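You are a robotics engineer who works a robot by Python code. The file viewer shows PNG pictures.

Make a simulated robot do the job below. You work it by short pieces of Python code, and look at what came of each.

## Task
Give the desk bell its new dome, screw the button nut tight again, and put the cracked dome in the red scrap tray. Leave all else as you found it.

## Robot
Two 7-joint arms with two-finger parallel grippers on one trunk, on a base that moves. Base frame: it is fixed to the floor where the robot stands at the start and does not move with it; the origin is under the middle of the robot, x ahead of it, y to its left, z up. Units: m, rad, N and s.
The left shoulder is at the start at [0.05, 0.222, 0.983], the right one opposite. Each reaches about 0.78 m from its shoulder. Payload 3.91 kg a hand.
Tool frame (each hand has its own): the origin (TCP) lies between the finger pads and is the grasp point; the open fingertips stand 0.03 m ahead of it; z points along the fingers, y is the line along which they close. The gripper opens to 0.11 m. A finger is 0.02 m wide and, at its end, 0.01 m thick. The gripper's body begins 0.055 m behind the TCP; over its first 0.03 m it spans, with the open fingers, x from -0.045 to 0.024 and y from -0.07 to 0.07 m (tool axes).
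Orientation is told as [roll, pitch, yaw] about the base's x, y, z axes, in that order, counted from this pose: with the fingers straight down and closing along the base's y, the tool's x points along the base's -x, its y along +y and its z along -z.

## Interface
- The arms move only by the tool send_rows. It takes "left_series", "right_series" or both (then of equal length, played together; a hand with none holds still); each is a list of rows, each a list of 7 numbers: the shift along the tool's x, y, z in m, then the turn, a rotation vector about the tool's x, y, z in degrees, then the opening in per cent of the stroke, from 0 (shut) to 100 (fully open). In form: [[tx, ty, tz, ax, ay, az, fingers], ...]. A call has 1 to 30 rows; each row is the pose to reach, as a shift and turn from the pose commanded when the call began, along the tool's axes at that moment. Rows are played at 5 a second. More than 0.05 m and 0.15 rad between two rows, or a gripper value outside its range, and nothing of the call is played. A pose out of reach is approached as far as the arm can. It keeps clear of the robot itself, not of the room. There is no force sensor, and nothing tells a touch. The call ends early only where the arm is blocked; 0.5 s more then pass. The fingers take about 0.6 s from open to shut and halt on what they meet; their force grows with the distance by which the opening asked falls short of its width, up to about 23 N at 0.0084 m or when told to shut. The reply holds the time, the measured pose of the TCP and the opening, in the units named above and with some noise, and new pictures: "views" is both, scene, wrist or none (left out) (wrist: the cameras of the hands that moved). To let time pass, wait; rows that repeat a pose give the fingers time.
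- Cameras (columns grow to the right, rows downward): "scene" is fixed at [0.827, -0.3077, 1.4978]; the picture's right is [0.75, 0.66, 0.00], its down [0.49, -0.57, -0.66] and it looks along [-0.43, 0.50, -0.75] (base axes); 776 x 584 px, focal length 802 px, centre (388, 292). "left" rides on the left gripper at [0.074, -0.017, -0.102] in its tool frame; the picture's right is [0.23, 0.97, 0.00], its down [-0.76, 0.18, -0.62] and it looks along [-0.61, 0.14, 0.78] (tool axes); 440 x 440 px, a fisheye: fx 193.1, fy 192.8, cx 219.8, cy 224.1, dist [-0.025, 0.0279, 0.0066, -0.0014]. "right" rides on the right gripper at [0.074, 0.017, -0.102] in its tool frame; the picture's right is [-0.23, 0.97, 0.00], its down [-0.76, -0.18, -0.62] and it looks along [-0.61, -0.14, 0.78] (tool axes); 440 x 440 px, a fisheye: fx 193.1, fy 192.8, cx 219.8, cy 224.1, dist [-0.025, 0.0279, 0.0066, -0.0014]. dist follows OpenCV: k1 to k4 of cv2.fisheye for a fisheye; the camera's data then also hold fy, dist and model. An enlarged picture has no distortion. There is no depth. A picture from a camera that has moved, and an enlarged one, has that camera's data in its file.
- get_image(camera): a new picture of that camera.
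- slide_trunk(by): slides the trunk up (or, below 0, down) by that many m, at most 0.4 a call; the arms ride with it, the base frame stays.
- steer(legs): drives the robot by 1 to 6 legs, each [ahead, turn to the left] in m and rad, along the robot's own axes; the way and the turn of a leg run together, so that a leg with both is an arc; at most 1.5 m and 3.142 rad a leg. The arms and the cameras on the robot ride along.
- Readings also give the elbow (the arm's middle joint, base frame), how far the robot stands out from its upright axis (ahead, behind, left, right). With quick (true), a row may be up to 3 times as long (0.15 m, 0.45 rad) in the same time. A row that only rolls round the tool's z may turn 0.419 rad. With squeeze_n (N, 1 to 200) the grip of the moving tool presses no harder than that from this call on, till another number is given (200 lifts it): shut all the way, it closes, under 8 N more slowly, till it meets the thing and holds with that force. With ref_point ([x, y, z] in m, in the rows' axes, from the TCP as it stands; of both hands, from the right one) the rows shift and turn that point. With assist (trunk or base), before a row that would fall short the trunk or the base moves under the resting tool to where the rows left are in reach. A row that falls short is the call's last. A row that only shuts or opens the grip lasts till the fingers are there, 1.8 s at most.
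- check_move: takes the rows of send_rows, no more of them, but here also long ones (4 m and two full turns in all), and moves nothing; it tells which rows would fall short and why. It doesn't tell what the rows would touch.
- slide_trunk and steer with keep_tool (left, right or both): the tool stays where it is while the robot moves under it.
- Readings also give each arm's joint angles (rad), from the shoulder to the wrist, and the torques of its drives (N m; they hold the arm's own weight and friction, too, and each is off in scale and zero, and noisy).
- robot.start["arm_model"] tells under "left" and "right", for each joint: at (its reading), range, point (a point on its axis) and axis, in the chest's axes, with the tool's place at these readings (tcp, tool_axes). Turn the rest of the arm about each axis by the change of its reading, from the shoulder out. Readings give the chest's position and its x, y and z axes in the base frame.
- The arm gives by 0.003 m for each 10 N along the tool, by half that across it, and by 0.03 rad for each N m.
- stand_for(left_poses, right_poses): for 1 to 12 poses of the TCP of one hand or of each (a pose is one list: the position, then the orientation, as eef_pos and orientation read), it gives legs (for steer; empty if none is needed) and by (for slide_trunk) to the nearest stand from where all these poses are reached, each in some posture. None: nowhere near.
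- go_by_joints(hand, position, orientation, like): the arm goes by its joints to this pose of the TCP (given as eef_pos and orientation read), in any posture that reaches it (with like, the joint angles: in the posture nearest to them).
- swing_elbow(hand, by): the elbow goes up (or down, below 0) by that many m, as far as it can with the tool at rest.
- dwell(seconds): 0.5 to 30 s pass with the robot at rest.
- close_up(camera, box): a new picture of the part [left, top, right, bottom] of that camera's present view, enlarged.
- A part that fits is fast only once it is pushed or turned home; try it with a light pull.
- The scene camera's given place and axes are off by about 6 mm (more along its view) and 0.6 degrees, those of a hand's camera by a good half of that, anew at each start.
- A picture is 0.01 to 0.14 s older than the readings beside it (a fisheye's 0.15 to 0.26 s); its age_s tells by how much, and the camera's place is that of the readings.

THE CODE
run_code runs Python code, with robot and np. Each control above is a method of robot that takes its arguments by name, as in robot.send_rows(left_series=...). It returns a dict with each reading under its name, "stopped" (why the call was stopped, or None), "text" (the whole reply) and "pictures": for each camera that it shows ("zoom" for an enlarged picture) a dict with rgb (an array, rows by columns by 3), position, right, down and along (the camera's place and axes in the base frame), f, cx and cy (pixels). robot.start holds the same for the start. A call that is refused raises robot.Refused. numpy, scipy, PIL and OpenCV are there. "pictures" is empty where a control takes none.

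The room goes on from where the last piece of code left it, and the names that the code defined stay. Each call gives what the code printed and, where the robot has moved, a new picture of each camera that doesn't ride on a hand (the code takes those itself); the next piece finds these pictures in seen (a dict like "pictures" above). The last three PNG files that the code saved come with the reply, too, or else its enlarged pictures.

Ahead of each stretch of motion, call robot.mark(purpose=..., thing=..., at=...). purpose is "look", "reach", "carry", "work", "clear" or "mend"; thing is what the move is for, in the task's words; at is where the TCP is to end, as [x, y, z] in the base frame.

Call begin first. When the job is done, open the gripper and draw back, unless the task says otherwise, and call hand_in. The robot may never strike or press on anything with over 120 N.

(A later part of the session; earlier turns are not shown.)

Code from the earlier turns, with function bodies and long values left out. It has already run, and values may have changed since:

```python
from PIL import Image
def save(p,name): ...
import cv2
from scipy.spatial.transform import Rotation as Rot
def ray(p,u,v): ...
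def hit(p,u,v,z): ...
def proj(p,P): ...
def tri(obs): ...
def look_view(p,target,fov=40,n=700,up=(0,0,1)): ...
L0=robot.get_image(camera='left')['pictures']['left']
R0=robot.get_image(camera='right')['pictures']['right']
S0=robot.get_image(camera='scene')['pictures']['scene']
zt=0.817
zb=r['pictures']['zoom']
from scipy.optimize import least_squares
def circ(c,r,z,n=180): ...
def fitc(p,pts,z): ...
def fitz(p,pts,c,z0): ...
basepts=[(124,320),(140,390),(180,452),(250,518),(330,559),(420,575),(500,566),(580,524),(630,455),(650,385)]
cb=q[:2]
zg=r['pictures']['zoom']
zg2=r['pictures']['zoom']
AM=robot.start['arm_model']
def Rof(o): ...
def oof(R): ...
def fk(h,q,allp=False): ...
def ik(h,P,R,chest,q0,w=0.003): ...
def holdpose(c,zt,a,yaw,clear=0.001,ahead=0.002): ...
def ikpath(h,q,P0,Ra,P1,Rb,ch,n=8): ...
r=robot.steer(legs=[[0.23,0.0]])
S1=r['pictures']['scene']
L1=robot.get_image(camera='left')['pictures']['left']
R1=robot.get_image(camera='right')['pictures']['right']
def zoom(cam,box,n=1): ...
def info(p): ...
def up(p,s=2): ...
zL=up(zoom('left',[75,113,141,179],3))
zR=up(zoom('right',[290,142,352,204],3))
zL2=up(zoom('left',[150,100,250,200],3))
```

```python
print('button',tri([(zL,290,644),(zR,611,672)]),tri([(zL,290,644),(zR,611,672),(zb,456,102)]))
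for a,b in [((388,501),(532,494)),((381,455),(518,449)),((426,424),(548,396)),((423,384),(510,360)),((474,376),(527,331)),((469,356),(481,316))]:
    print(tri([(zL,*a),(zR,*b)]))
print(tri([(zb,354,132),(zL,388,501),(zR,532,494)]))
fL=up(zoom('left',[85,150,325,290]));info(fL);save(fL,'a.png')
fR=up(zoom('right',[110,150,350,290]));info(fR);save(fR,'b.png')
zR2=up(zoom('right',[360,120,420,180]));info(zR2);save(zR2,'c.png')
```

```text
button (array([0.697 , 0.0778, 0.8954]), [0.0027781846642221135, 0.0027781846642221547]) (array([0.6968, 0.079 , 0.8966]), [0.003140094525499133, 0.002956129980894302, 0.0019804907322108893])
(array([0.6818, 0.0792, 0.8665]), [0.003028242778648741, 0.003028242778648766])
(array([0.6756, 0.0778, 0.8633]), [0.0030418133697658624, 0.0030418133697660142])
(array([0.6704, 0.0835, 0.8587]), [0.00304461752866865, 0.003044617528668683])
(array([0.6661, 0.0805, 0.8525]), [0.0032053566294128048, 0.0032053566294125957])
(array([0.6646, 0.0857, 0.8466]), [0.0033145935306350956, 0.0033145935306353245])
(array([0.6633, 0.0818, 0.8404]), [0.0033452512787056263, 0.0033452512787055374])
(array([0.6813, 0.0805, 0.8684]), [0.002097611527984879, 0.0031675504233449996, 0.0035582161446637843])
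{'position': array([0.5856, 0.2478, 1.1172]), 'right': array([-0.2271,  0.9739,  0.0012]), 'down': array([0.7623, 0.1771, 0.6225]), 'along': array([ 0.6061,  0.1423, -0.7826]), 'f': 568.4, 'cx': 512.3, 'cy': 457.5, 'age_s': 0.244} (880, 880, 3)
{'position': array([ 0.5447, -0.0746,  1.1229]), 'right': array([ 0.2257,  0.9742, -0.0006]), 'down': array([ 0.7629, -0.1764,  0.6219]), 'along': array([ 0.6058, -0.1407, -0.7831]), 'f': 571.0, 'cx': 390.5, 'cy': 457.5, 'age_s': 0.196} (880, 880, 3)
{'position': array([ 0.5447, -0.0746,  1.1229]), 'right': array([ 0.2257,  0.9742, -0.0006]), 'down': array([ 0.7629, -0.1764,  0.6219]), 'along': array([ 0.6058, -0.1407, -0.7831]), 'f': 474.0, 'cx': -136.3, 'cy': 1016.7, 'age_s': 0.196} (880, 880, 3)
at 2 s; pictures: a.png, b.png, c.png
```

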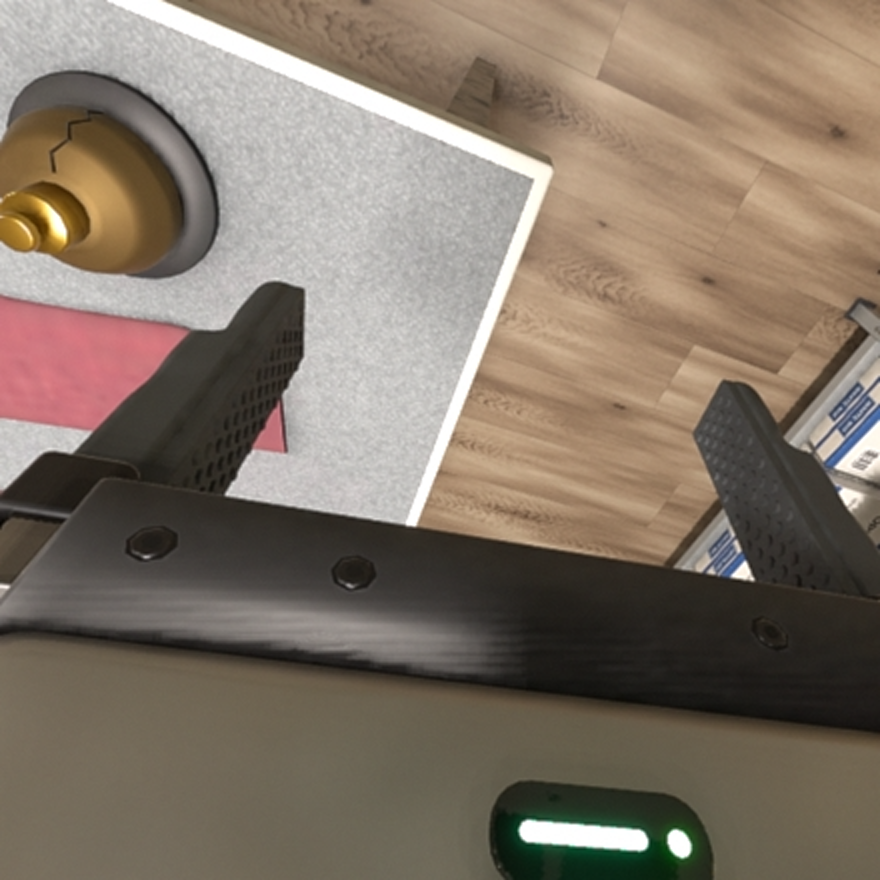

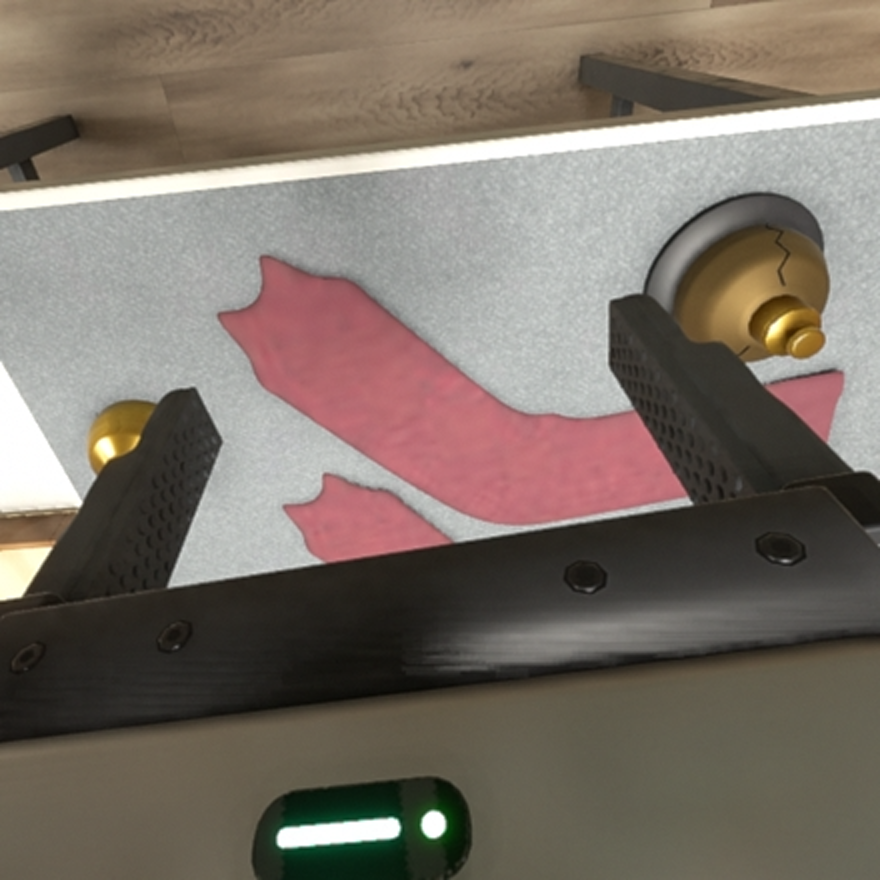

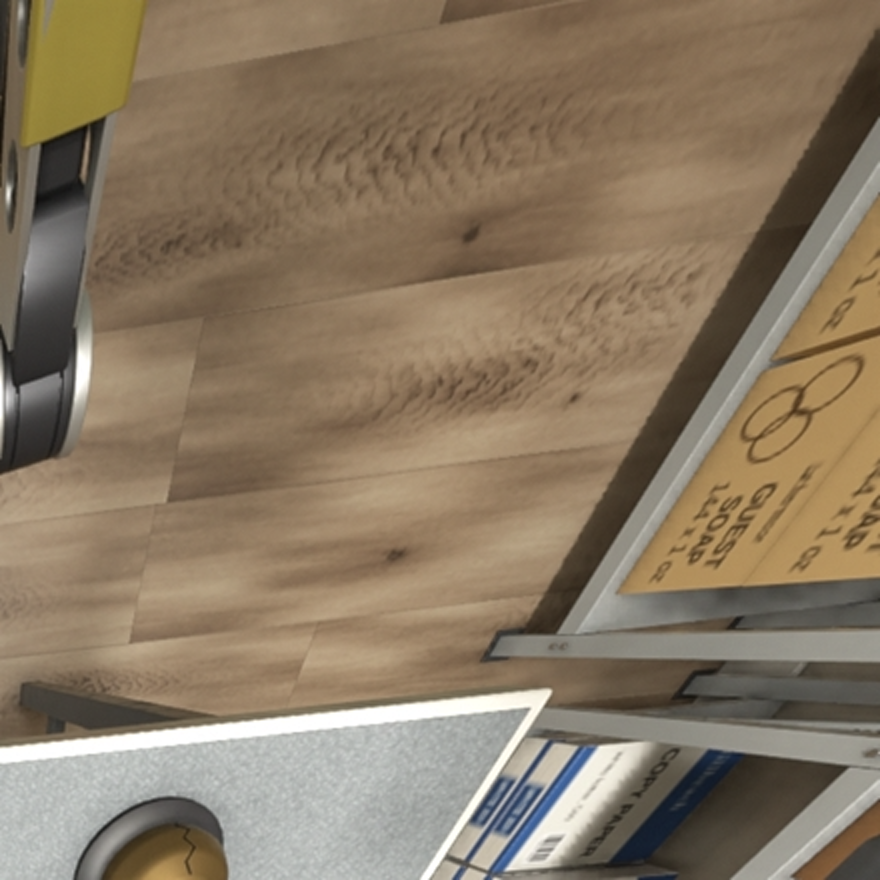

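```python
def topview(p,c,z,size,res):
    n=int(size/res);g=(np.arange(n)-n/2)*res
    X,Y=np.meshgrid(g,g,indexing='ij')
    P=np.stack([c[0]-X,c[1]-Y,np.full_like(X,z)],-1)
    uv=proj(p,P).astype('float32')
    return cv2.remap(np.asarray(p['rgb']).astype('uint8'),uv[...,0],uv[...,1],cv2.INTER_CUBIC)
def zoom_at(cam,ref,P,h,n=1):
    u,v=proj(ref,np.array(P,float));H,W=ref['rgb'].shape[:2]
    hw=h*W/H
    box=[int(max(0,u-hw)),int(max(0,v-h)),int(min(W,u+hw)),int(min(H,v+h))]
    return zoom(cam,box,n)
def hp(im,s1=1.0,s2=6):
    g=cv2.cvtColor(im,cv2.COLOR_RGB2GRAY).astype('float32')
    return cv2.GaussianBlur(g,(0,0),s1)-cv2.GaussianBlur(g,(0,0),s2)
def match(pa,pb,c,z,size,res,search):
    A=hp(topview(pa,c,z,size,res));B=hp(topview(pb,c,z,size+2*search,res))
    m=cv2.matchTemplate(B,A,cv2.TM_CCOEFF_NORMED)
    i,j=np.unravel_index(m.argmax(),m.shape)
    if i in(0,m.shape[0]-1) or j in(0,m.shape[1]-1): return None,0
    di=0.5*(m[i-1,j]-m[i+1,j])/(m[i-1,j]-2*m[i,j]+m[i+1,j]);dj=0.5*(m[i,j-1]-m[i,j+1])/(m[i,j-1]-2*m[i,j]+m[i,j+1])
    off=(B.shape[0]-A.shape[0])/2
    return np.array([c[0]-(i+di-off)*res,c[1]-(j+dj-off)*res,z]),float(m[i,j])
refs={'left':L1,'right':R1,'scene':S1}
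OBS=[]  # (point id, cam, picture, u, v)
tp=[(0.68,0.25),(0.66,0.18),(0.71,0.17),(0.64,0.0),(0.70,-0.02),(0.63,-0.07),(0.735,-0.02),(0.67,-0.05),(0.74,0.23),(0.80,0.22)]
for k,c in enumerate(tp):
    P=(*c,zt);zs={cam:zoom_at(cam,refs[cam],P,30 if cam!='scene' else 55) for cam in refs}
    out=[]
    for cam in ['left','right']:
        Q,s=match(zs['scene'],zs[cam],c,zt,0.03,0.0004,0.015)
        out.append((cam,None if Q is None else ((Q-P)[:2]*1000).round(1),round(s,2)))
        if s>0.45: OBS.append((f't{k}',cam,zs[cam],*proj(zs[cam],Q)))
    OBS.append((f't{k}','scene',zs['scene'],*proj(zs['scene'],np.array(P))))
    print(c,out)
```

```text
(0.68, 0.25) [('left', array([-1.1, -7.1]), 0.93), ('right', array([ 5.2, -8.6]), 0.84)]
(0.66, 0.18) [('left', array([-0.8, -5.9]), 0.94), ('right', array([ 6.1, -6.8]), 0.9)]
(0.71, 0.17) [('left', array([-1.7, -5.5]), 0.94), ('right', array([ 5.4, -5.9]), 0.94)]
(0.64, 0.0) [('left', array([-1.1, -4.1]), 0.93), ('right', array([ 6.8, -2.9]), 0.9)]
(0.7, -0.02) [('left', array([-1.8, -3.6]), 0.95), ('right', array([ 6. , -2.1]), 0.94)]
(0.63, -0.07) [('left', array([-1.1, -3.6]), 0.91), ('right', array([ 7. , -1.7]), 0.93)]
(0.735, -0.02) [('left', None, 0), ('right', None, 0)]
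(0.67, -0.05) [('left', array([-1.5, -3.6]), 0.9), ('right', array([ 6.4, -1.9]), 0.92)]
(0.74, 0.23) [('left', array([-2.2, -6.5]), 0.94), ('right', array([ 4.6, -7.1]), 0.93)]
(0.8, 0.22) [('left', array([-3.1, -6. ]), 0.93), ('right', array([ 4.1, -5.9]), 0.93)]
at 2 s; pictures: 063_zoom.png, 064_zoom.png, 065_zoom.png
```

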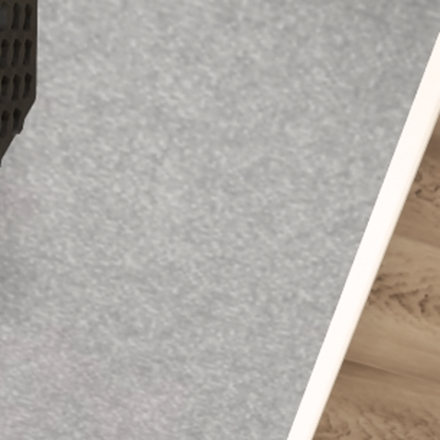

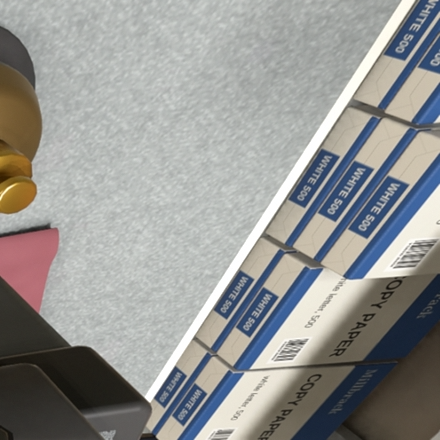

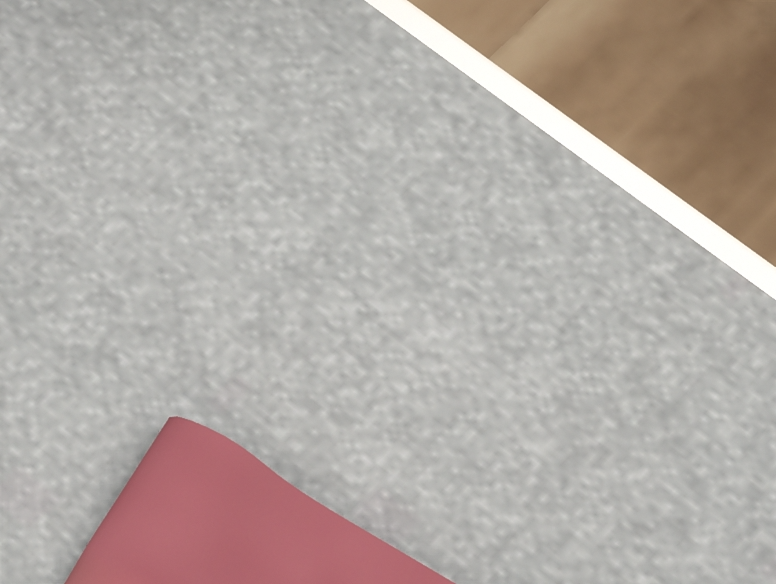

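```python
fp=[(0.45,0.55),(0.5,0.75),(0.35,0.7),(0.5,0.35),(0.5,0.1),(0.48,-0.2),(0.45,-0.5),(0.4,0.9),(0.42,-0.8),(0.55,0.6)]
for k,c in enumerate(fp):
    P=(*c,0.0);zs={cam:zoom_at(cam,refs[cam],P,30) for cam in ['left','right']}
    Q,s=match(zs['left'],zs['right'],c,0.0,0.12,0.0015,0.04)
    out=[(None if Q is None else ((Q-P)[:2]*1000).round(1),round(s,2))]
    if s>0.6:
        OBS.append((f'f{k}','left',zs['left'],*proj(zs['left'],np.array(P))))
        OBS.append((f'f{k}','right',zs['right'],*proj(zs['right'],Q)))
        u,v=proj(S1,np.array(P))
        if 60<u<700 and 60<v<520:
            z3=zoom_at('scene',S1,P,55);Q,s=match(zs['left'],z3,c,0.0,0.12,0.0015,0.04)
            out.append((None if Q is None else ((Q-P)[:2]*1000).round(1),round(s,2)))
            if s>0.6: OBS.append((f'f{k}','scene',z3,*proj(z3,Q)))
    print(c,out)
tips={}
for nm,cam,box in [('L-','left',[120,155,180,215]),('L+','left',[260,180,320,240]),('R-','right',[125,185,185,245]),('R+','right',[265,160,325,220])]:
    tips[nm]=zoom(cam,box,2)
im=np.vstack([np.hstack([tips['L-']['rgb'],tips['L+']['rgb']]),np.hstack([tips['R-']['rgb'],tips['R+']['rgb']])])
Image.fromarray((255*(im/255.)**0.7).astype('uint8')).save('a.png')
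```

```text
(0.45, 0.55) [(array([14.3, -2.8]), 0.97), (array([ 7.2, 19.2]), 0.18)]
(0.5, 0.75) [(array([13.2, -3.4]), 0.94), (array([-27.4,  31.4]), 0.17)]
(0.35, 0.7) [(array([14.3, -3.6]), 0.98), (None, 0)]
(0.5, 0.35) [(array([15.6, -0.6]), 0.95), (array([-35.7, -17.9]), 0.11)]
(0.5, 0.1) [(array([16.3,  0.1]), 0.94)]
(0.48, -0.2) [(array([17.6,  1.3]), 0.96)]
(0.45, -0.5) [(array([19.1,  2.9]), 0.93)]
(0.4, 0.9) [(array([13.4, -3.8]), 0.95), (array([-6.5, 17.7]), 0.25)]
(0.42, -0.8) [(array([20.,  5.]), 0.95)]
(0.55, 0.6) [(array([14. , -1.1]), 0.87), (None, 0)]
at 2 s; pictures: a.png
```

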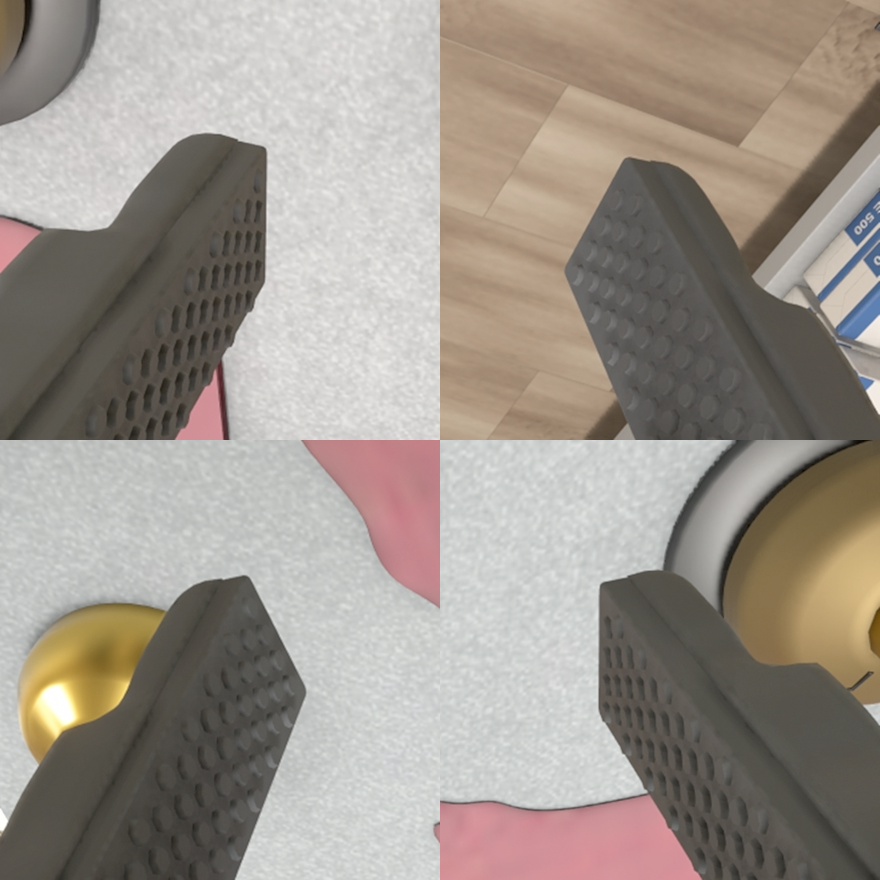

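```python
def Cmat(p): 
    M=np.array([p['right'],p['down'],p['along']]).T
    U,_,Vt=np.linalg.svd(M);return U@Vt
MOUNT={}
for cam in ['left','right']:
    r=robot.get_image(camera=cam);p=r['pictures'][cam]
    print(r['text'][:300])
    src=robot.start; 
    ms=[]
    for pp,rr in [({'left':L0,'right':R0}[cam],robot.start)]:
        R=Rof(rr[cam+'_orientation']);ms.append((R.T@(pp['position']-np.array(rr[cam+'_eef_pos'])),R.T@Cmat(pp)))
    print(cam,ms)
    if cam+'_eef_pos' in r:
        R=Rof(r[cam+'_orientation']);print(R.T@(p['position']-np.array(r[cam+'_eef_pos'])),R.T@Cmat(p))
```

```text
taken
left [(array([ 0.0726, -0.015 , -0.1004]), array([[ 0.226 , -0.7619, -0.607 ],
       [ 0.9741,  0.1771,  0.1404],
       [ 0.0006, -0.623 ,  0.7822]]))]
taken
right [(array([ 0.076 ,  0.0185, -0.1015]), array([[-0.2258, -0.7616, -0.6074],
       [ 0.9742, -0.1775, -0.1395],
       [-0.0016, -0.6232,  0.782 ]]))]
at 2 s; pictures: none, as the robot has not moved
```

```python
def orth(M):
    U,_,Vt=np.linalg.svd(M);return U@Vt
MOUNT={'left':(np.array([0.074,-0.017,-0.102]),orth(np.array([[0.226,-0.7618,-0.607],[0.9741,0.177,0.141],[0,-0.623,0.782]]))),
       'right':(np.array([0.074,0.017,-0.102]),orth(np.array([[-0.226,-0.7618,-0.607],[0.9741,-0.177,-0.141],[0,-0.623,0.782]])))}
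def camdir(p,u,v):
    return Cmat(p).T@ray(p,u,v)
def tool_from_pic(cam,p):
    t,M=MOUNT[cam];R=Cmat(p)@M.T;return np.array(p['position'])-R@t,R
SHOT={} # name -> (cam, P, R, sigp, sigr)
SHOT['L1']=('left',np.array([0.6595,0.265,1.0156]),Rof((0.001,0,0)),0.0004,0.0005)
SHOT['R1']=('right',np.array([0.6187,-0.0916,1.0205]),Rof((0,0.001,-0.001)),0.0004,0.0005)
B=[] # (pid, shot, dir in camera, sigma)
for pid,cam,p,u,v in OBS:
    B.append((pid,{'left':'L1','right':'R1','scene':'S'}[cam],camdir(p,u,v),0.0004))
def add(pid,shot,p,u,v,sig=0.001): B.append((pid,shot,camdir(p,u,v),sig))
add('button','L1',zL,290,644);add('button','R1',zR,611,672);add('button','S',zb,456,102,0.0005)
for k,(a,b) in enumerate([((388,501),(532,494)),((381,455),(518,449)),((426,424),(548,396)),((423,384),(510,360)),((474,376),(527,331))]):
    add(f'c{k}','L1',zL,*a);add(f'c{k}','R1',zR,*b)
add('c0','S',zb,354,132,0.0005);add('c1','S',zb,313,127,0.0005)
add('cb','S',zb,465,277,0.0005);add('cb','R1',zR,428,679)
TB=[] # tool frame: (name, sx, sy, cam, dir)
for nm,cam,sy,a,b in [('L-','left',-1,(266,146),(266,280)),('L+','left',1,(187,156),(124,269)),('R-','right',-1,(247,135),(307,251)),('R+','right',1,(160,143),(159,271))]:
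    TB.append(('tip',1,sy,cam,camdir(tips[nm],*a)));TB.append(('tip',-1,sy,cam,camdir(tips[nm],*b)))
for nm,sy,cam,p,u,v in [('s2',-1,'left',fL,152,544),('s1',-1,'left',fL,354,573),('s1',1,'left',fL,770,633),('s2',-1,'right',fR,27,657),('s1',-1,'right',fR,175,636),('s1',1,'right',fR,586,577),('s2',1,'right',fR,780,548),('led',1,'left',fL,678,843),('led',1,'right',fR,433,824)]:
    TB.append((nm,1,sy,cam,camdir(p,u,v)))
TP0={'tip':([0.01,0.0553,0.03],[0.0007,0.0005,0.0005]),'s1':([0.022,0.022,-0.062],[0.003,0.02,0.02]),'s2':([0.022,0.044,-0.062],[0.003,0.02,0.02]),'led':([0.024,0.01,-0.09],[0.003,0.02,0.02])}
SC=(np.array(S0['position']),Cmat(S0))
def rv(x): return Rot.from_rotvec(x).as_matrix()
def solveBA(verbose=True):
    global CAL,PTS,SH,ZT
    pids=sorted({b[0] for b in B});pids=[p for p in pids if sum(b[0]==p for b in B)>1]
    shots=list(SHOT);tps=list(TP0)
    def campose(s,cal,sh):
        if s=='S': return SC[0]+cal['scene'][:3],SC[1]@rv(cal['scene'][3:])
        cam,P,R,_,_=SHOT[s];P=P+sh[s][:3];R=rv(sh[s][3:])@R
        t,M=MOUNT[cam];return P+R@(t+cal[cam][:3]),R@M@rv(cal[cam][3:])
    z6={k:np.zeros(6) for k in ['left','right','scene']+shots}
    X0=[]
    for p in pids:
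        A=np.zeros((3,3));bb=np.zeros(3)
        for b in B:
            if b[0]==p:
                o,C=campose(b[1],z6,z6);d=C@b[2];M=np.eye(3)-np.outer(d,d);A+=M;bb+=M@o
        X0.append(np.linalg.solve(A,bb))
    x0=np.r_[np.zeros(18+6*len(shots)),np.ravel([TP0[k][0] for k in tps]),np.ravel(X0),0.817]
    def unpack(x):
        cal={k:x[6*i:6*i+6] for i,k in enumerate(['left','right','scene'])};n=18
        sh={k:x[n+6*i:n+6*i+6] for i,k in enumerate(shots)};n+=6*len(shots)
        tp={k:x[n+3*i:n+3*i+3] for i,k in enumerate(tps)};n+=3*len(tps)
        pt={k:x[n+3*i:n+3*i+3] for i,k in enumerate(pids)}
        return cal,sh,tp,pt,x[-1]
    Bs=[b for b in B if b[0] in pids]
    def f(x):
        cal,sh,tp,pt,z=unpack(x);res=[]
        cp={s:campose(s,cal,sh) for s in shots+['S']}
        for pid,s,d,sig in Bs:
            o,C=cp[s];e=C.T@(pt[pid]-o);res.append((e/np.linalg.norm(e)-d)/sig)
        for nm,sx,sy,cam,d in TB:
            t,M=MOUNT[cam];e=(M@rv(cal[cam][3:])).T@(tp[nm]*[sx,sy,1]-t-cal[cam][:3]);res.append((e/np.linalg.norm(e)-d)/0.002)
        for k in ['left','right']: res.append(cal[k]/np.r_[[0.002]*3,[0.004]*3])
        res.append(cal['scene']/np.r_[[0.006]*3,[0.008]*3])
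        for s in shots: res.append(sh[s]/np.r_[[SHOT[s][3]]*3,[SHOT[s][4]]*3])
        for k in tps: res.append((tp[k]-TP0[k][0])/TP0[k][1])
        for k in pids:
            if k[0]=='t': res.append([(pt[k][2]-z)/0.0001])
            if k[0]=='f': res.append([pt[k][2]/0.001])
        return np.concatenate(res)
    s=least_squares(f,x0,x_scale=0.001,loss='soft_l1',f_scale=2)
    CAL,SH,tp,PTS,ZT=unpack(s.x)
    cov=np.linalg.inv(s.jac.T@s.jac);sd=unpack(np.sqrt(np.diag(cov)))
    if verbose:
        print('cost',s.cost,'n',len(s.fun),'max',np.abs(s.fun).max())
        for k in CAL: print(k,CAL[k]*1000,'+-',(sd[0][k]*1000).round(1))
        print(tp);print('zt',ZT,sd[4]);print('button',PTS['button'],sd[3]['button'])
    return s
def fix(cam,p,shot=None):
    q=dict(p)
    if cam=='scene': o,C=SC[0]+CAL['scene'][:3],SC[1]@rv(CAL['scene'][3:])
    else:
        if shot is None: P,R=tool_from_pic(cam,p)
        elif isinstance(shot,str): P,R=SHOT[shot][1]+SH[shot][:3],rv(SH[shot][3:])@SHOT[shot][2]
        else: P,R=shot
        t,M=MOUNT[cam];o,C=P+R@(t+CAL[cam][:3]),R@M@rv(CAL[cam][3:])
    q['position']=o;q['right'],q['down'],q['along']=C.T
    return q
s=solveBA()
```

```text
cost 17.350029545639885 n 304 max 2.0559137822415106
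left [-0.706  -2.53   -0.2161 -3.735   8.1901 -2.4421] +- [0.6 0.2 0.9 1.8 1.2 1.2]
right [ 2.2283 -2.5065 -2.1339  8.2237  4.27   -1.1024] +- [0.6 0.2 1.  1.8 1.1 1.1]
scene [-3.8622  4.5527 -4.943  -8.8173 -0.7987 -4.1594] +- [2.5 1.7 2.2 3.2 2.7 1.8]
{'tip': array([0.0095, 0.0548, 0.0301]), 's1': array([ 0.0228,  0.0248, -0.0623]), 's2': array([ 0.0234,  0.0448, -0.0627]), 'led': array([ 0.0242,  0.0062, -0.0858])}
zt 0.8175212923784265 0.001065475170920118
button [0.6972 0.0784 0.8949] [0.0008 0.0004 0.0011]
at 2 s; pictures: none, as the robot has not moved
```

```python
zt=ZT;cb=PTS['button'][:2].copy()
zbf=fix('scene',zb);zLf=fix('left',zL,'L1');zRf=fix('right',zR,'R1')
def fz(*a): 
    q,e=fitz(*a);return 'r=%.4f h=%.4f e=%.4f'%(q[0],q[1]-zt,e)
print('base bottom',fitc(zbf,basepts,zt+0.0005),fz(zbf,basepts,cb,0.82))
print('base top rim',fz(zbf,[(126,270),(145,200),(190,150),(250,116),(612,240),(640,300),(650,360)],cb,0.82))
print('dome rim',fz(zbf,[(199,290),(215,345),(260,402),(330,450),(400,471),(470,471),(540,443),(590,385),(610,310)],cb,0.83))
print('nut bottom',fz(zbf,[(357,188),(368,218),(392,242),(425,254),(460,253),(488,240),(506,212)],cb,0.86))
print('nut top',fz(zbf,[(366,143),(376,174),(402,196),(436,207),(474,205),(504,188),(519,160)],cb,0.87))
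def overlay(p,rings,c=None,s=1):
    im=np.ascontiguousarray(np.asarray(p['rgb']).astype('uint8')).copy()
    for rg in rings:
        r_,z_=rg[:2];cc=rg[2] if len(rg)>2 else (cb if c is None else c)
        for u,v in proj(p,circ(cc,r_,z_,90)):
            if np.isfinite(u) and abs(u)<5000 and abs(v)<5000: cv2.circle(im,(int(round(u)),int(round(v))),s,(0,255,0),-1)
    return im
rings=[(0.046,zt),(0.046,zt+0.004),(0.0357,zt+0.0175),(0.0126,zt+0.0495),(0.0126,zt+0.062),(0.007,zt+0.0774)]
Image.fromarray(overlay(zLf,rings)).save('a.png');Image.fromarray(overlay(zbf,rings)).save('b.png')
zT=fix('right',up(zoom('right',[10,180,80,250])),'R1');save(zT,'c.png');info(zT)
```

```text
base bottom (array([0.6981, 0.0793, 0.046 ]), np.float64(0.000512188213650136)) r=0.0465 h=0.0029 e=0.0011
base top rim r=0.0460 h=0.0045 e=0.0005
dome rim r=0.0361 h=0.0192 e=0.0014
nut bottom r=0.0130 h=0.0507 e=0.0011
nut top r=0.0126 h=0.0643 e=0.0004
{'position': array([ 0.5422, -0.0771,  1.1247]), 'right': array([0.2236, 0.9747, 0.0026]), 'down': array([ 0.7675, -0.1777,  0.6159]), 'along': array([ 0.6008, -0.1358, -0.7878]), 'f': 890.4, 'cx': 1673.5, 'cy': 514.7, 'age_s': 0.196} (880, 880, 3)
at 2 s; pictures: a.png, b.png, c.png
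```

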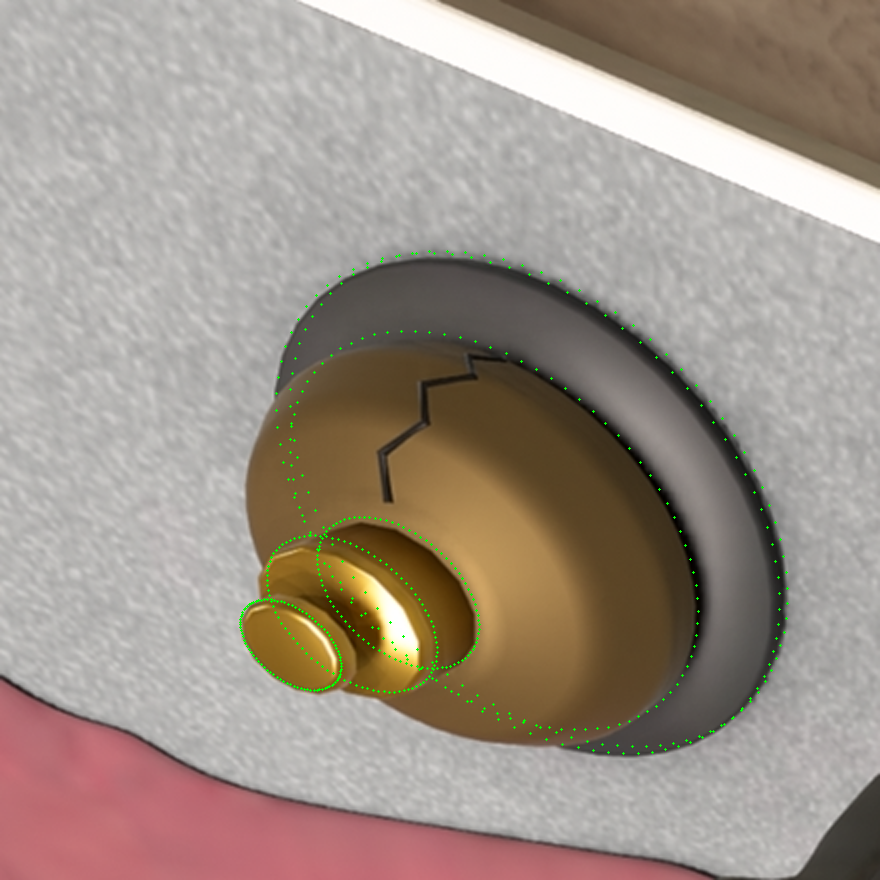

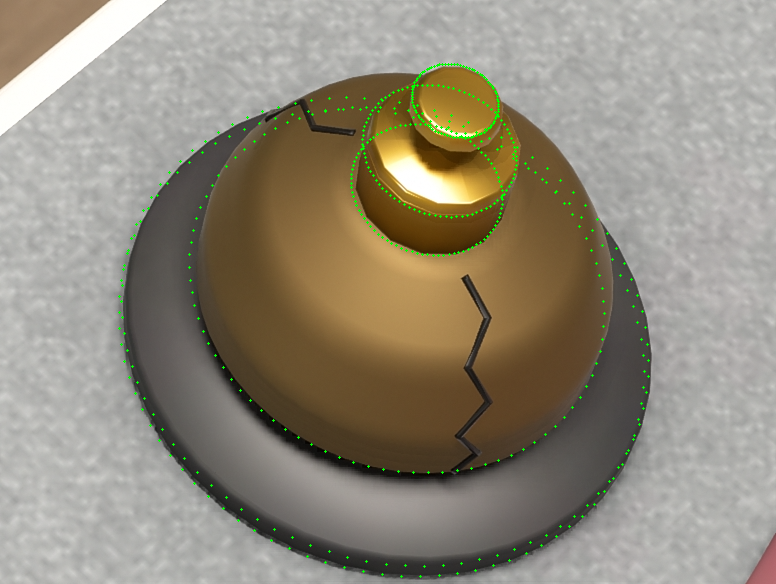

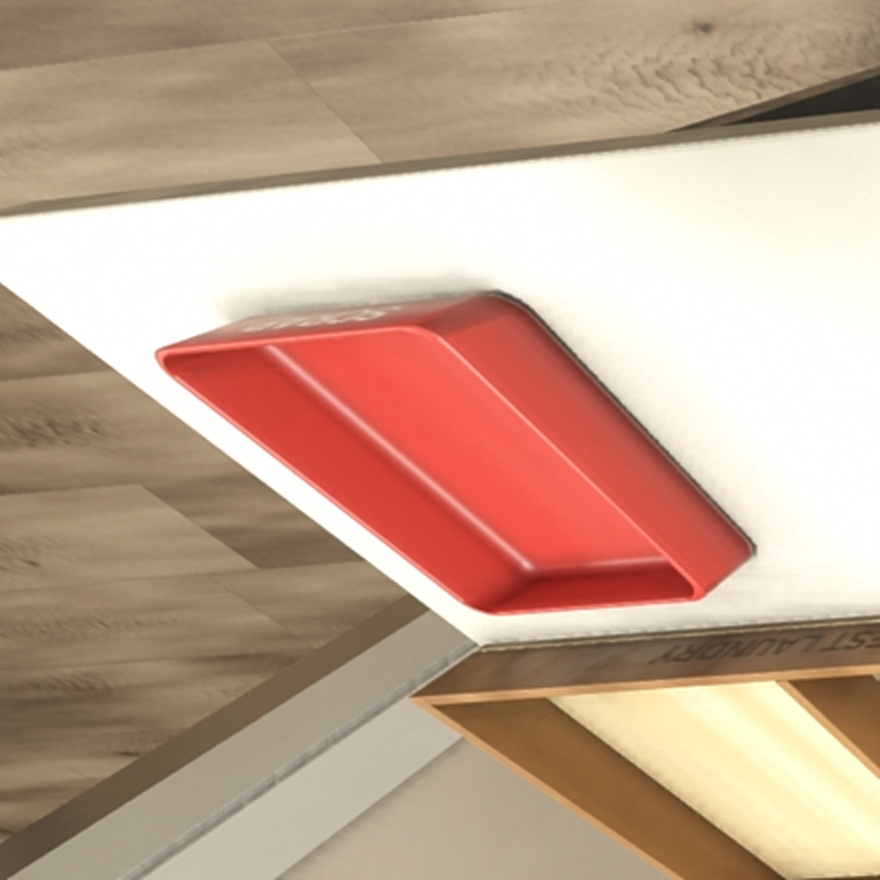

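```python
cb=np.array([0.6977,0.0789])
CMD={'left':(SHOT['L1'][1].copy(),Rof((0,0,0))),'right':(SHOT['R1'][1].copy(),Rof((0,0,0)))}
OPEN={'left':100.,'right':100.}
def ease(n,k=0.6):
    s=np.linspace(0,1,n+1)[1:];return (1-k)*s+k*(3*s**2-2*s**3)
def bez(pts,s):
    pts=[np.array(p,float) for p in pts]
    while len(pts)>1: pts=[a+(b-a)*s for a,b in zip(pts[:-1],pts[1:])]
    return pts[0]
def seg(Pa,Ra,oa,Pb,Rb,ob,n,ctrl=(),k=0.6,rend=1.0):
    w=Rot.from_matrix(Rb@Ra.T).as_rotvec();out=[]
    for s in ease(n,k):
        sr=min(1,s/rend)
        out.append((bez([Pa,*ctrl,Pb],s),rv(w*sr)@Ra,oa+(ob-oa)*sr))
    return out
def goto(h,P,R,o,n,**kw): return seg(*CMD[h],OPEN[h],np.array(P,float),R,o,n,**kw)
def rows(h,path):
    P0,Rc=CMD[h];out=[];prev=np.zeros(3)
    for P,R,o in path:
        w=Rot.from_matrix(Rc.T@R).as_rotvec();a=np.linalg.norm(w)
        if a>1e-6:
            w2=w/a*(a-2*np.pi)
            if np.linalg.norm(w2-prev)<np.linalg.norm(w-prev): w=w2
        prev=w
        out.append([*map(float,Rc.T@(P-P0)),*map(float,np.degrees(w)),float(np.clip(o,0,100))])
    return out
def steps(h,path):
    pp=[CMD[h]]+[p[:2] for p in path]
    return max(np.linalg.norm(a[0]-b[0]) for a,b in zip(pp[:-1],pp[1:])),max(Rot.from_matrix(a[1].T@b[1]).magnitude() for a,b in zip(pp[:-1],pp[1:]))
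def args(left,right):
    kw={}
    if left: kw['left_series']=rows('left',left)
    if right: kw['right_series']=rows('right',right)
    return kw
def check(left=None,right=None):
    for h,p in [('left',left),('right',right)]:
        if p: print(h,len(p),'rows, steps',np.round(steps(h,p),3))
    print(robot.check_move(**args(left,right))['text'])
def report(r):
    print('t',r['t'],'stopped',r['stopped'],'chest',r['chest position'])
    for h in ['left','right']:
        if h+'_eef_pos' not in r: continue
        P=np.array(r[h+'_eef_pos']);R=Rof(r[h+'_orientation'])
        print(h,P,r[h+'_orientation'],'w',r[h+'_gripper_width'],'err mm',((P-CMD[h][0])*1000).round(1),'mrad',(Rot.from_matrix(R@CMD[h][1].T).as_rotvec()*1000).round(0))
        print('   q',r[h+'_joint angles'],'tau',r[h+'_joint torques'])
def play(left=None,right=None,**kw):
    global LAST
    r=robot.send_rows(**args(left,right),views='none',**kw) if kw.pop('noviews',False) else robot.send_rows(**args(left,right),**kw)
    for h,p in [('left',left),('right',right)]:
        if p: CMD[h]=(p[-1][0].copy(),p[-1][1].copy());OPEN[h]=p[-1][2]
    LAST=r;report(r)
    if r['stopped']: print(r['text'])
    return r
HA,HY=28,0.22
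Ph,Rh=holdpose(cb,zt,HA,HY,clear=0.0005)
Ppre=Ph+np.array([-0.025*np.cos(HY),-0.025*np.sin(HY),0.022])
print(Ph,Ppre)
YL0=-0.75
pr=goto('right',Ppre,Rh,100,11,ctrl=[Ppre+np.array([-0.04,-0.02,0.06])])
pl=goto('left',[*cb,0.945],Rof((0,0,YL0)),38,11,ctrl=[np.array([cb[0],cb[1]+0.02,1.01])])
check(pl,pr)
ch=np.array([0.2264,0,0.983])
q=np.array(AM['left']['at'])
for P,R,o in pl: q,e=ik('left',P,R,ch,q,w=0.002)
print(q,e)
q=np.array(AM['right']['at'])
for P,R,o in pr:
    q,e=ik('right',P,R,ch,q,w=0.002);print(P.round(3),(P+R@MOUNT['right'][0]).round(3),q.round(2),round(e,4))
```

```text
[0.6784 0.0746 0.8409] [0.654  0.0691 0.8629]
left 11 rows, steps [0.028 0.088]
right 11 rows, steps [0.03 0.13]
every row is in reach
[ 1.8544  0.3841 -1.4778  1.4198 -1.3349  1.8032 -2.8159] 7.704648427727266e-07
[ 0.618 -0.078  1.011] [ 0.539 -0.062  1.109] [ 1.91  0.44 -1.25  1.68 -1.25  1.96 -1.81] 0.0
[ 0.618 -0.058  0.997] [ 0.531 -0.045  1.088] [ 1.89  0.41 -1.27  1.74 -1.32  1.89 -1.77] 0.0
[ 0.619 -0.036  0.98 ] [ 0.522 -0.025  1.062] [ 1.88  0.38 -1.3   1.81 -1.43  1.82 -1.72] 0.0
[ 0.62  -0.013  0.961] [ 0.515 -0.005  1.032] [ 1.86  0.34 -1.34  1.88 -1.56  1.74 -1.66] 0.0
[0.623 0.009 0.942] [0.51  0.013 0.999] [ 1.84  0.29 -1.39  1.95 -1.71  1.68 -1.59] 0.0
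[0.627 0.028 0.923] [0.507 0.029 0.965] [ 1.83  0.25 -1.46  2.   -1.88  1.63 -1.52] 0.0
[0.633 0.043 0.906] [0.508 0.041 0.933] [ 1.81  0.2  -1.54  2.04 -2.06  1.6  -1.45] 0.0
[0.639 0.055 0.891] [0.512 0.049 0.904] [ 1.79  0.17 -1.62  2.06 -2.23  1.58 -1.38] 0.0
[0.645 0.062 0.879] [0.518 0.055 0.878] [ 1.77  0.14 -1.7   2.07 -2.38  1.57 -1.33] 0.0
[0.65  0.067 0.869] [0.524 0.057 0.859] [ 1.75  0.12 -1.76  2.07 -2.5   1.57 -1.29] 0.0
[0.654 0.069 0.863] [0.528 0.058 0.845] [ 1.74  0.1  -1.81  2.07 -2.59  1.57 -1.26] 0.0
at 2 s; pictures: scene
```

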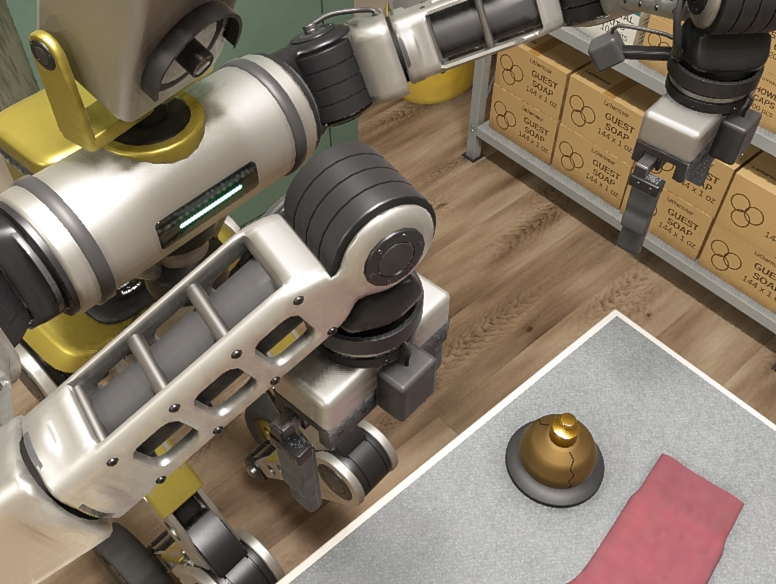

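```python
robot.mark(purpose='reach',thing='desk bell base and button nut',at=[float(x) for x in Ppre])
r=play(pl,pr,views='both');r2=r
L2=robot.get_image(camera='left')['pictures']['left'];R2=robot.get_image(camera='right')['pictures']['right']
print(tool_from_pic('left',L2)[0],tool_from_pic('right',R2)[0])
Image.fromarray(np.hstack([L2['rgb'],R2['rgb']])).save('a.png')
rings=[(0.046,zt),(0.046,zt+0.0045),(0.0357,zt+0.0185),(0.0126,zt+0.050),(0.0126,zt+0.0635),(0.007,zt+0.0774)]
zl2=up(zoom_at('left',L2,(*cb,zt+0.04),55));zr2=up(zoom_at('right',R2,(*cb,zt+0.03),80))
Image.fromarray(overlay(fix('left',zl2),rings)).save('b.png');Image.fromarray(overlay(fix('right',zr2),rings)).save('c.png')
```

```text
t 4.6 stopped None chest [0.2277, -0.0009, 0.9844]
left [0.6981 0.0785 0.9453] [0.002, 0.0, -0.752] w 0.0421 err mm [ 0.4 -0.4  0.3] mrad [ 1. -1. -2.]
   q [1.96, 0.386, -1.635, 1.417, -1.227, 1.707, -2.848] tau [13.81, 0.22, 6.78, -1.52, 0.03, -0.15, -0.04]
right [0.6557 0.0685 0.8642] [0.002, -1.082, 0.215] w 0.11 err mm [ 1.7 -0.6  1.3] mrad [ 1.  0. -3.]
   q [1.85, 0.072, -1.89, 2.065, -2.522, 1.504, -1.164] tau [11.77, 2.88, 6.3, -1.18, -0.69, 0.18, -0.07]
[0.6989 0.0793 0.9458] [0.6541 0.0696 0.8633]
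at 5 s; pictures: scene, a.png, b.png, c.png
```

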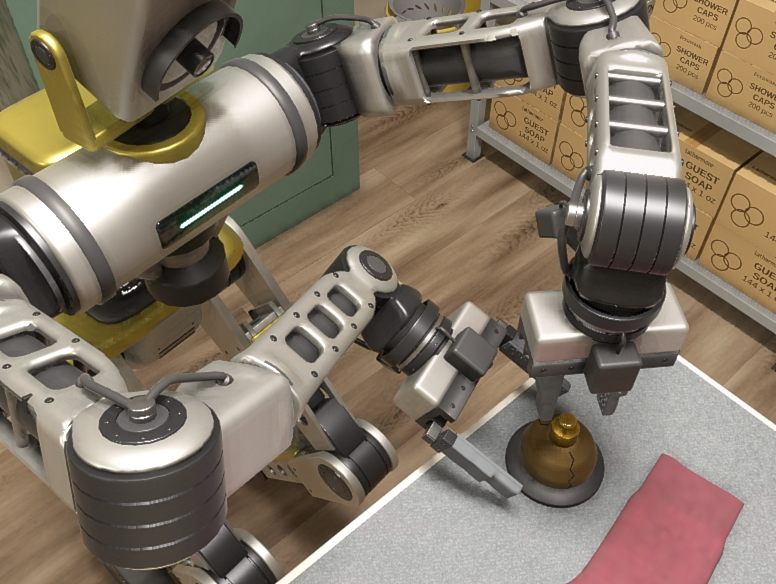

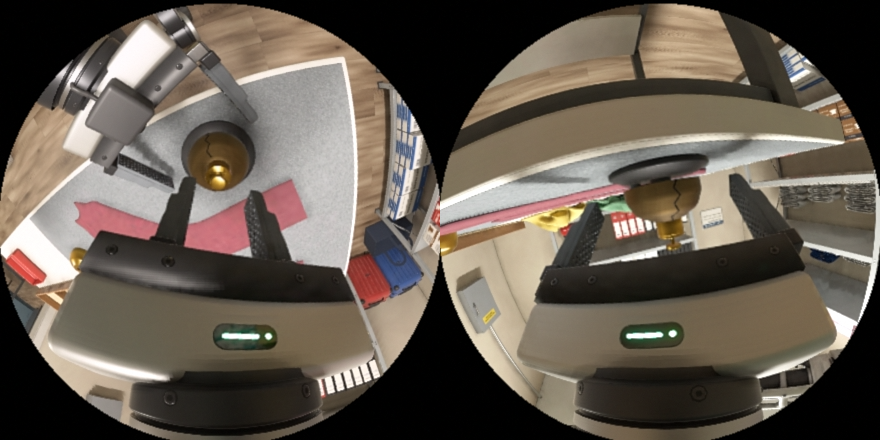

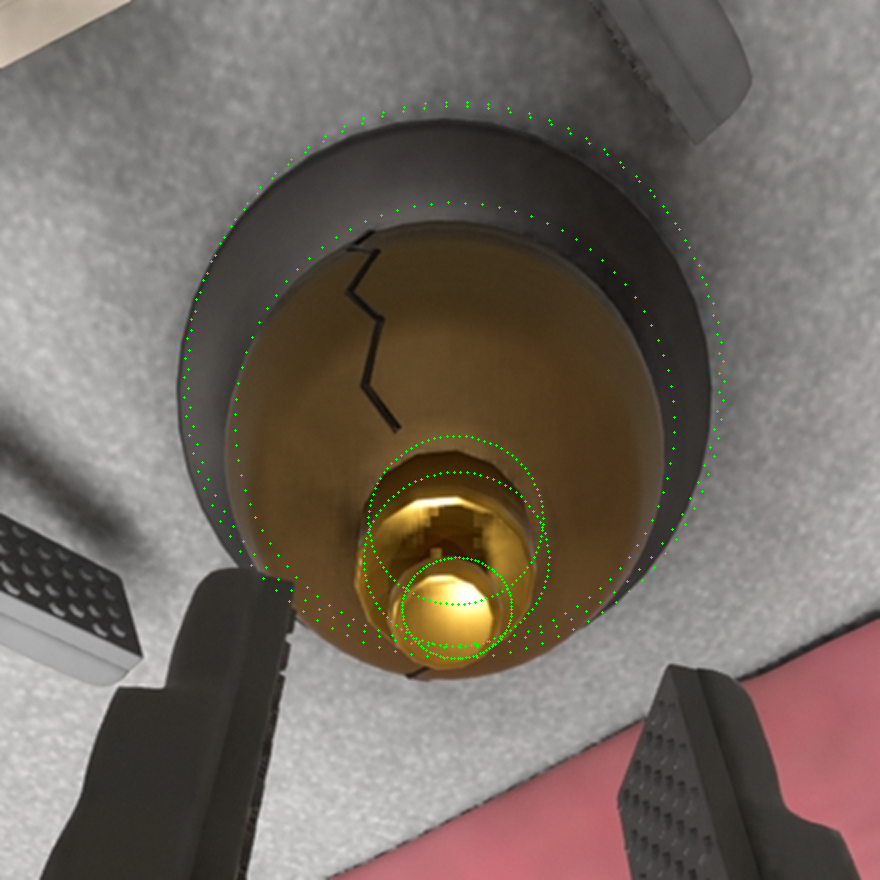

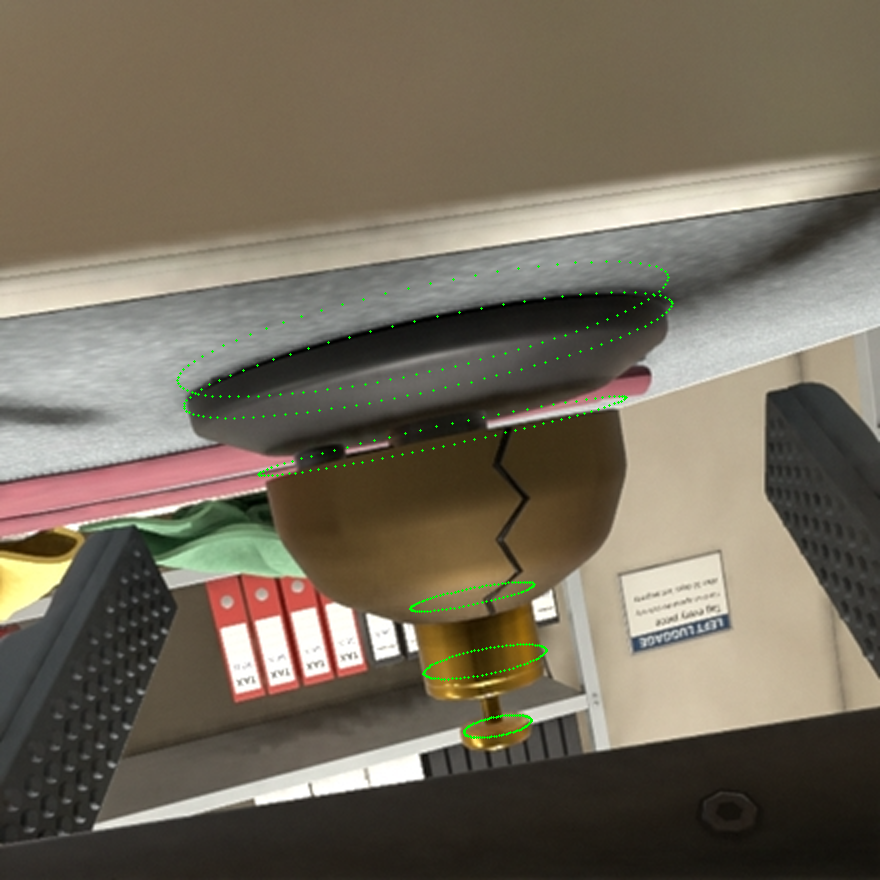

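```python
def addshot(name,cam,r,pic):
    Pp,Rp=tool_from_pic(cam,pic);Pr=np.array(r[cam+'_eef_pos']);Rr=Rof(r[cam+'_orientation'])
    SHOT[name]=(cam,(Pp+Pr)/2,orth(Rp+Rr),0.0006,0.001)
addshot('L2','left',r2,L2);addshot('R2','right',r2,R2)
for k,uv in enumerate([(398,430),(364,386),(382,319),(349,292),(378,252)]): add(f'c{k}','L2',zl2,*uv,0.0012)
for k,uv in [(4,(527,497)),(3,(502,539)),(2,(519,571)),(1,(489,600))]: add(f'c{k}','R2',zr2,*uv,0.0015)
SZ={pid:(p,u,v) for pid,cam,p,u,v in OBS if cam=='scene' and pid[0]=='t'}
def matmatch(shot,cam,ref,ids=None):
    for pid,(p,u,v) in SZ.items():
        if pid not in PTS or (ids and pid not in ids): continue
        pf=fix('scene',p);P=hit(pf,u,v,ZT);uu,vv=proj(ref,P)
        if np.hypot(uu-220,vv-220)>175: continue
        z=zoom_at(cam,ref,P,35);zf=fix(cam,z)
        Q,s=match(pf,zf,P[:2],ZT,0.03,0.0004,0.01)
        print(pid,None if Q is None else ((Q-P)[:2]*1000).round(1),round(s,2))
        if s>0.55: add(pid,shot,zf,*proj(zf,Q),0.0005)
matmatch('L2','left',L2)
s=solveBA()
for k in SH: print(k,SH[k]*1000)
```

```text
t0 [ 1. -2.] 0.95
t1 [ 1.  -1.7] 0.95
t2 [ 0.9 -1.9] 0.97
t3 [ 0.5 -1.7] 0.19
t4 [ 0.2 -2. ] 0.28
t5 [ 0.4 -1.7] 0.2
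t7 [ 0.3 -1.8] 0.75
t8 [ 0.9 -2.2] 0.95
t9 [ 1.  -2.3] 0.96
cost 31.732540089839837 n 361 max 3.044767769427003
left [ 0.5006 -2.952  -2.429  -3.5479  8.5811 -2.1896] +- [0.4 0.2 0.7 1.4 1.1 1.1]
right [ 3.4687 -2.1336 -4.3695  8.3571  3.3303 -1.1563] +- [0.5 0.2 0.8 1.5 1.  1.1]
scene [-5.3727  5.1784 -3.103  -9.1634 -1.0181 -3.5247] +- [2.4 1.7 2.1 3.2 2.7 1.8]
{'tip': array([0.0096, 0.0557, 0.0301]), 's1': array([ 0.023 ,  0.0253, -0.0636]), 's2': array([ 0.0236,  0.0457, -0.0641]), 'led': array([ 0.0244,  0.0064, -0.0876])}
zt 0.8201298290350321 0.0007335156028354479
button [0.6959 0.0781 0.8975] [0.0006 0.0004 0.0008]
L1 [ 0.5967 -0.2754 -0.0065 -0.0747 -0.0495 -0.3162]
R1 [-0.266  -0.1985  0.101   0.1017 -0.0552  0.0539]
L2 [-0.4103  0.9871  0.4229  0.6625  0.2724  3.0448]
R2 [-0.071   0.2128 -0.8553 -0.0068  0.0228 -0.0032]
at 5 s; pictures: 117_zoom.png, 118_zoom.png, 119_zoom.png
```

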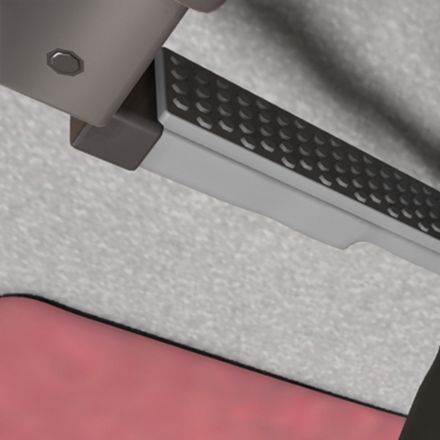

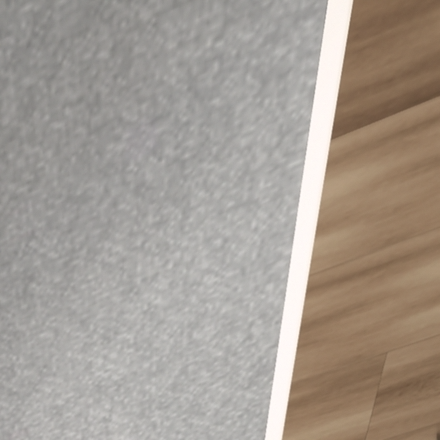

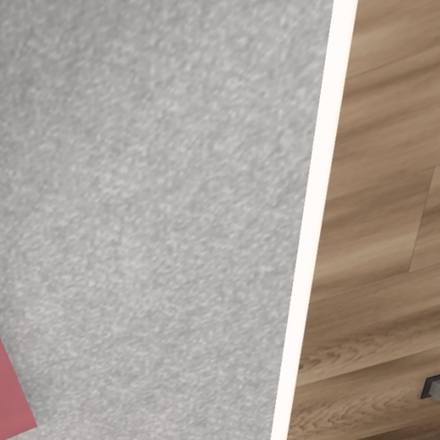

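```python
zt=ZT;cb=PTS['button'][:2]+np.array([0.0003,0.0004])
def bellrings(): return [(0.046,zt),(0.046,zt+0.0045),(0.0357,zt+0.0185),(0.0126,zt+0.050),(0.0126,zt+0.0635),(0.007,zt+0.0774)]
def shotpose(s): return SHOT[s][1]+SH[s][:3],rv(SH[s][3:])@SHOT[s][2]
def marktips(im,p,pose,w):
    P,R=pose
    for sx in(1,-1):
        for sy in(1,-1):
            u,v=proj(p,P+R@np.array([sx*0.0096,sy*(w/2+0.0007),0.030]));cv2.circle(im,(int(round(u)),int(round(v))),3,(255,0,0),-1)
    return im
a=fix('left',zl2,'L2');im=overlay(a,bellrings());marktips(im,a,shotpose('R2'),0.11);marktips(im,a,shotpose('L2'),0.0421);Image.fromarray(im).save('a.png')
a=fix('right',zr2,'R2');im=overlay(a,bellrings());marktips(im,a,shotpose('R2'),0.11);Image.fromarray(im).save('b.png')
zs2=zoom('scene',[470,380,640,520]);a=fix('scene',zs2);im=overlay(a,bellrings());marktips(im,a,shotpose('R2'),0.11);marktips(im,a,shotpose('L2'),0.0421);Image.fromarray(im).save('c.png')
print(cb,shotpose('L2')[0],shotpose('R2')[0])
```

```text
[0.6962 0.0785] [0.6981 0.0799 0.946 ] [0.6548 0.0692 0.8629]
at 5 s; pictures: a.png, b.png, c.png
```

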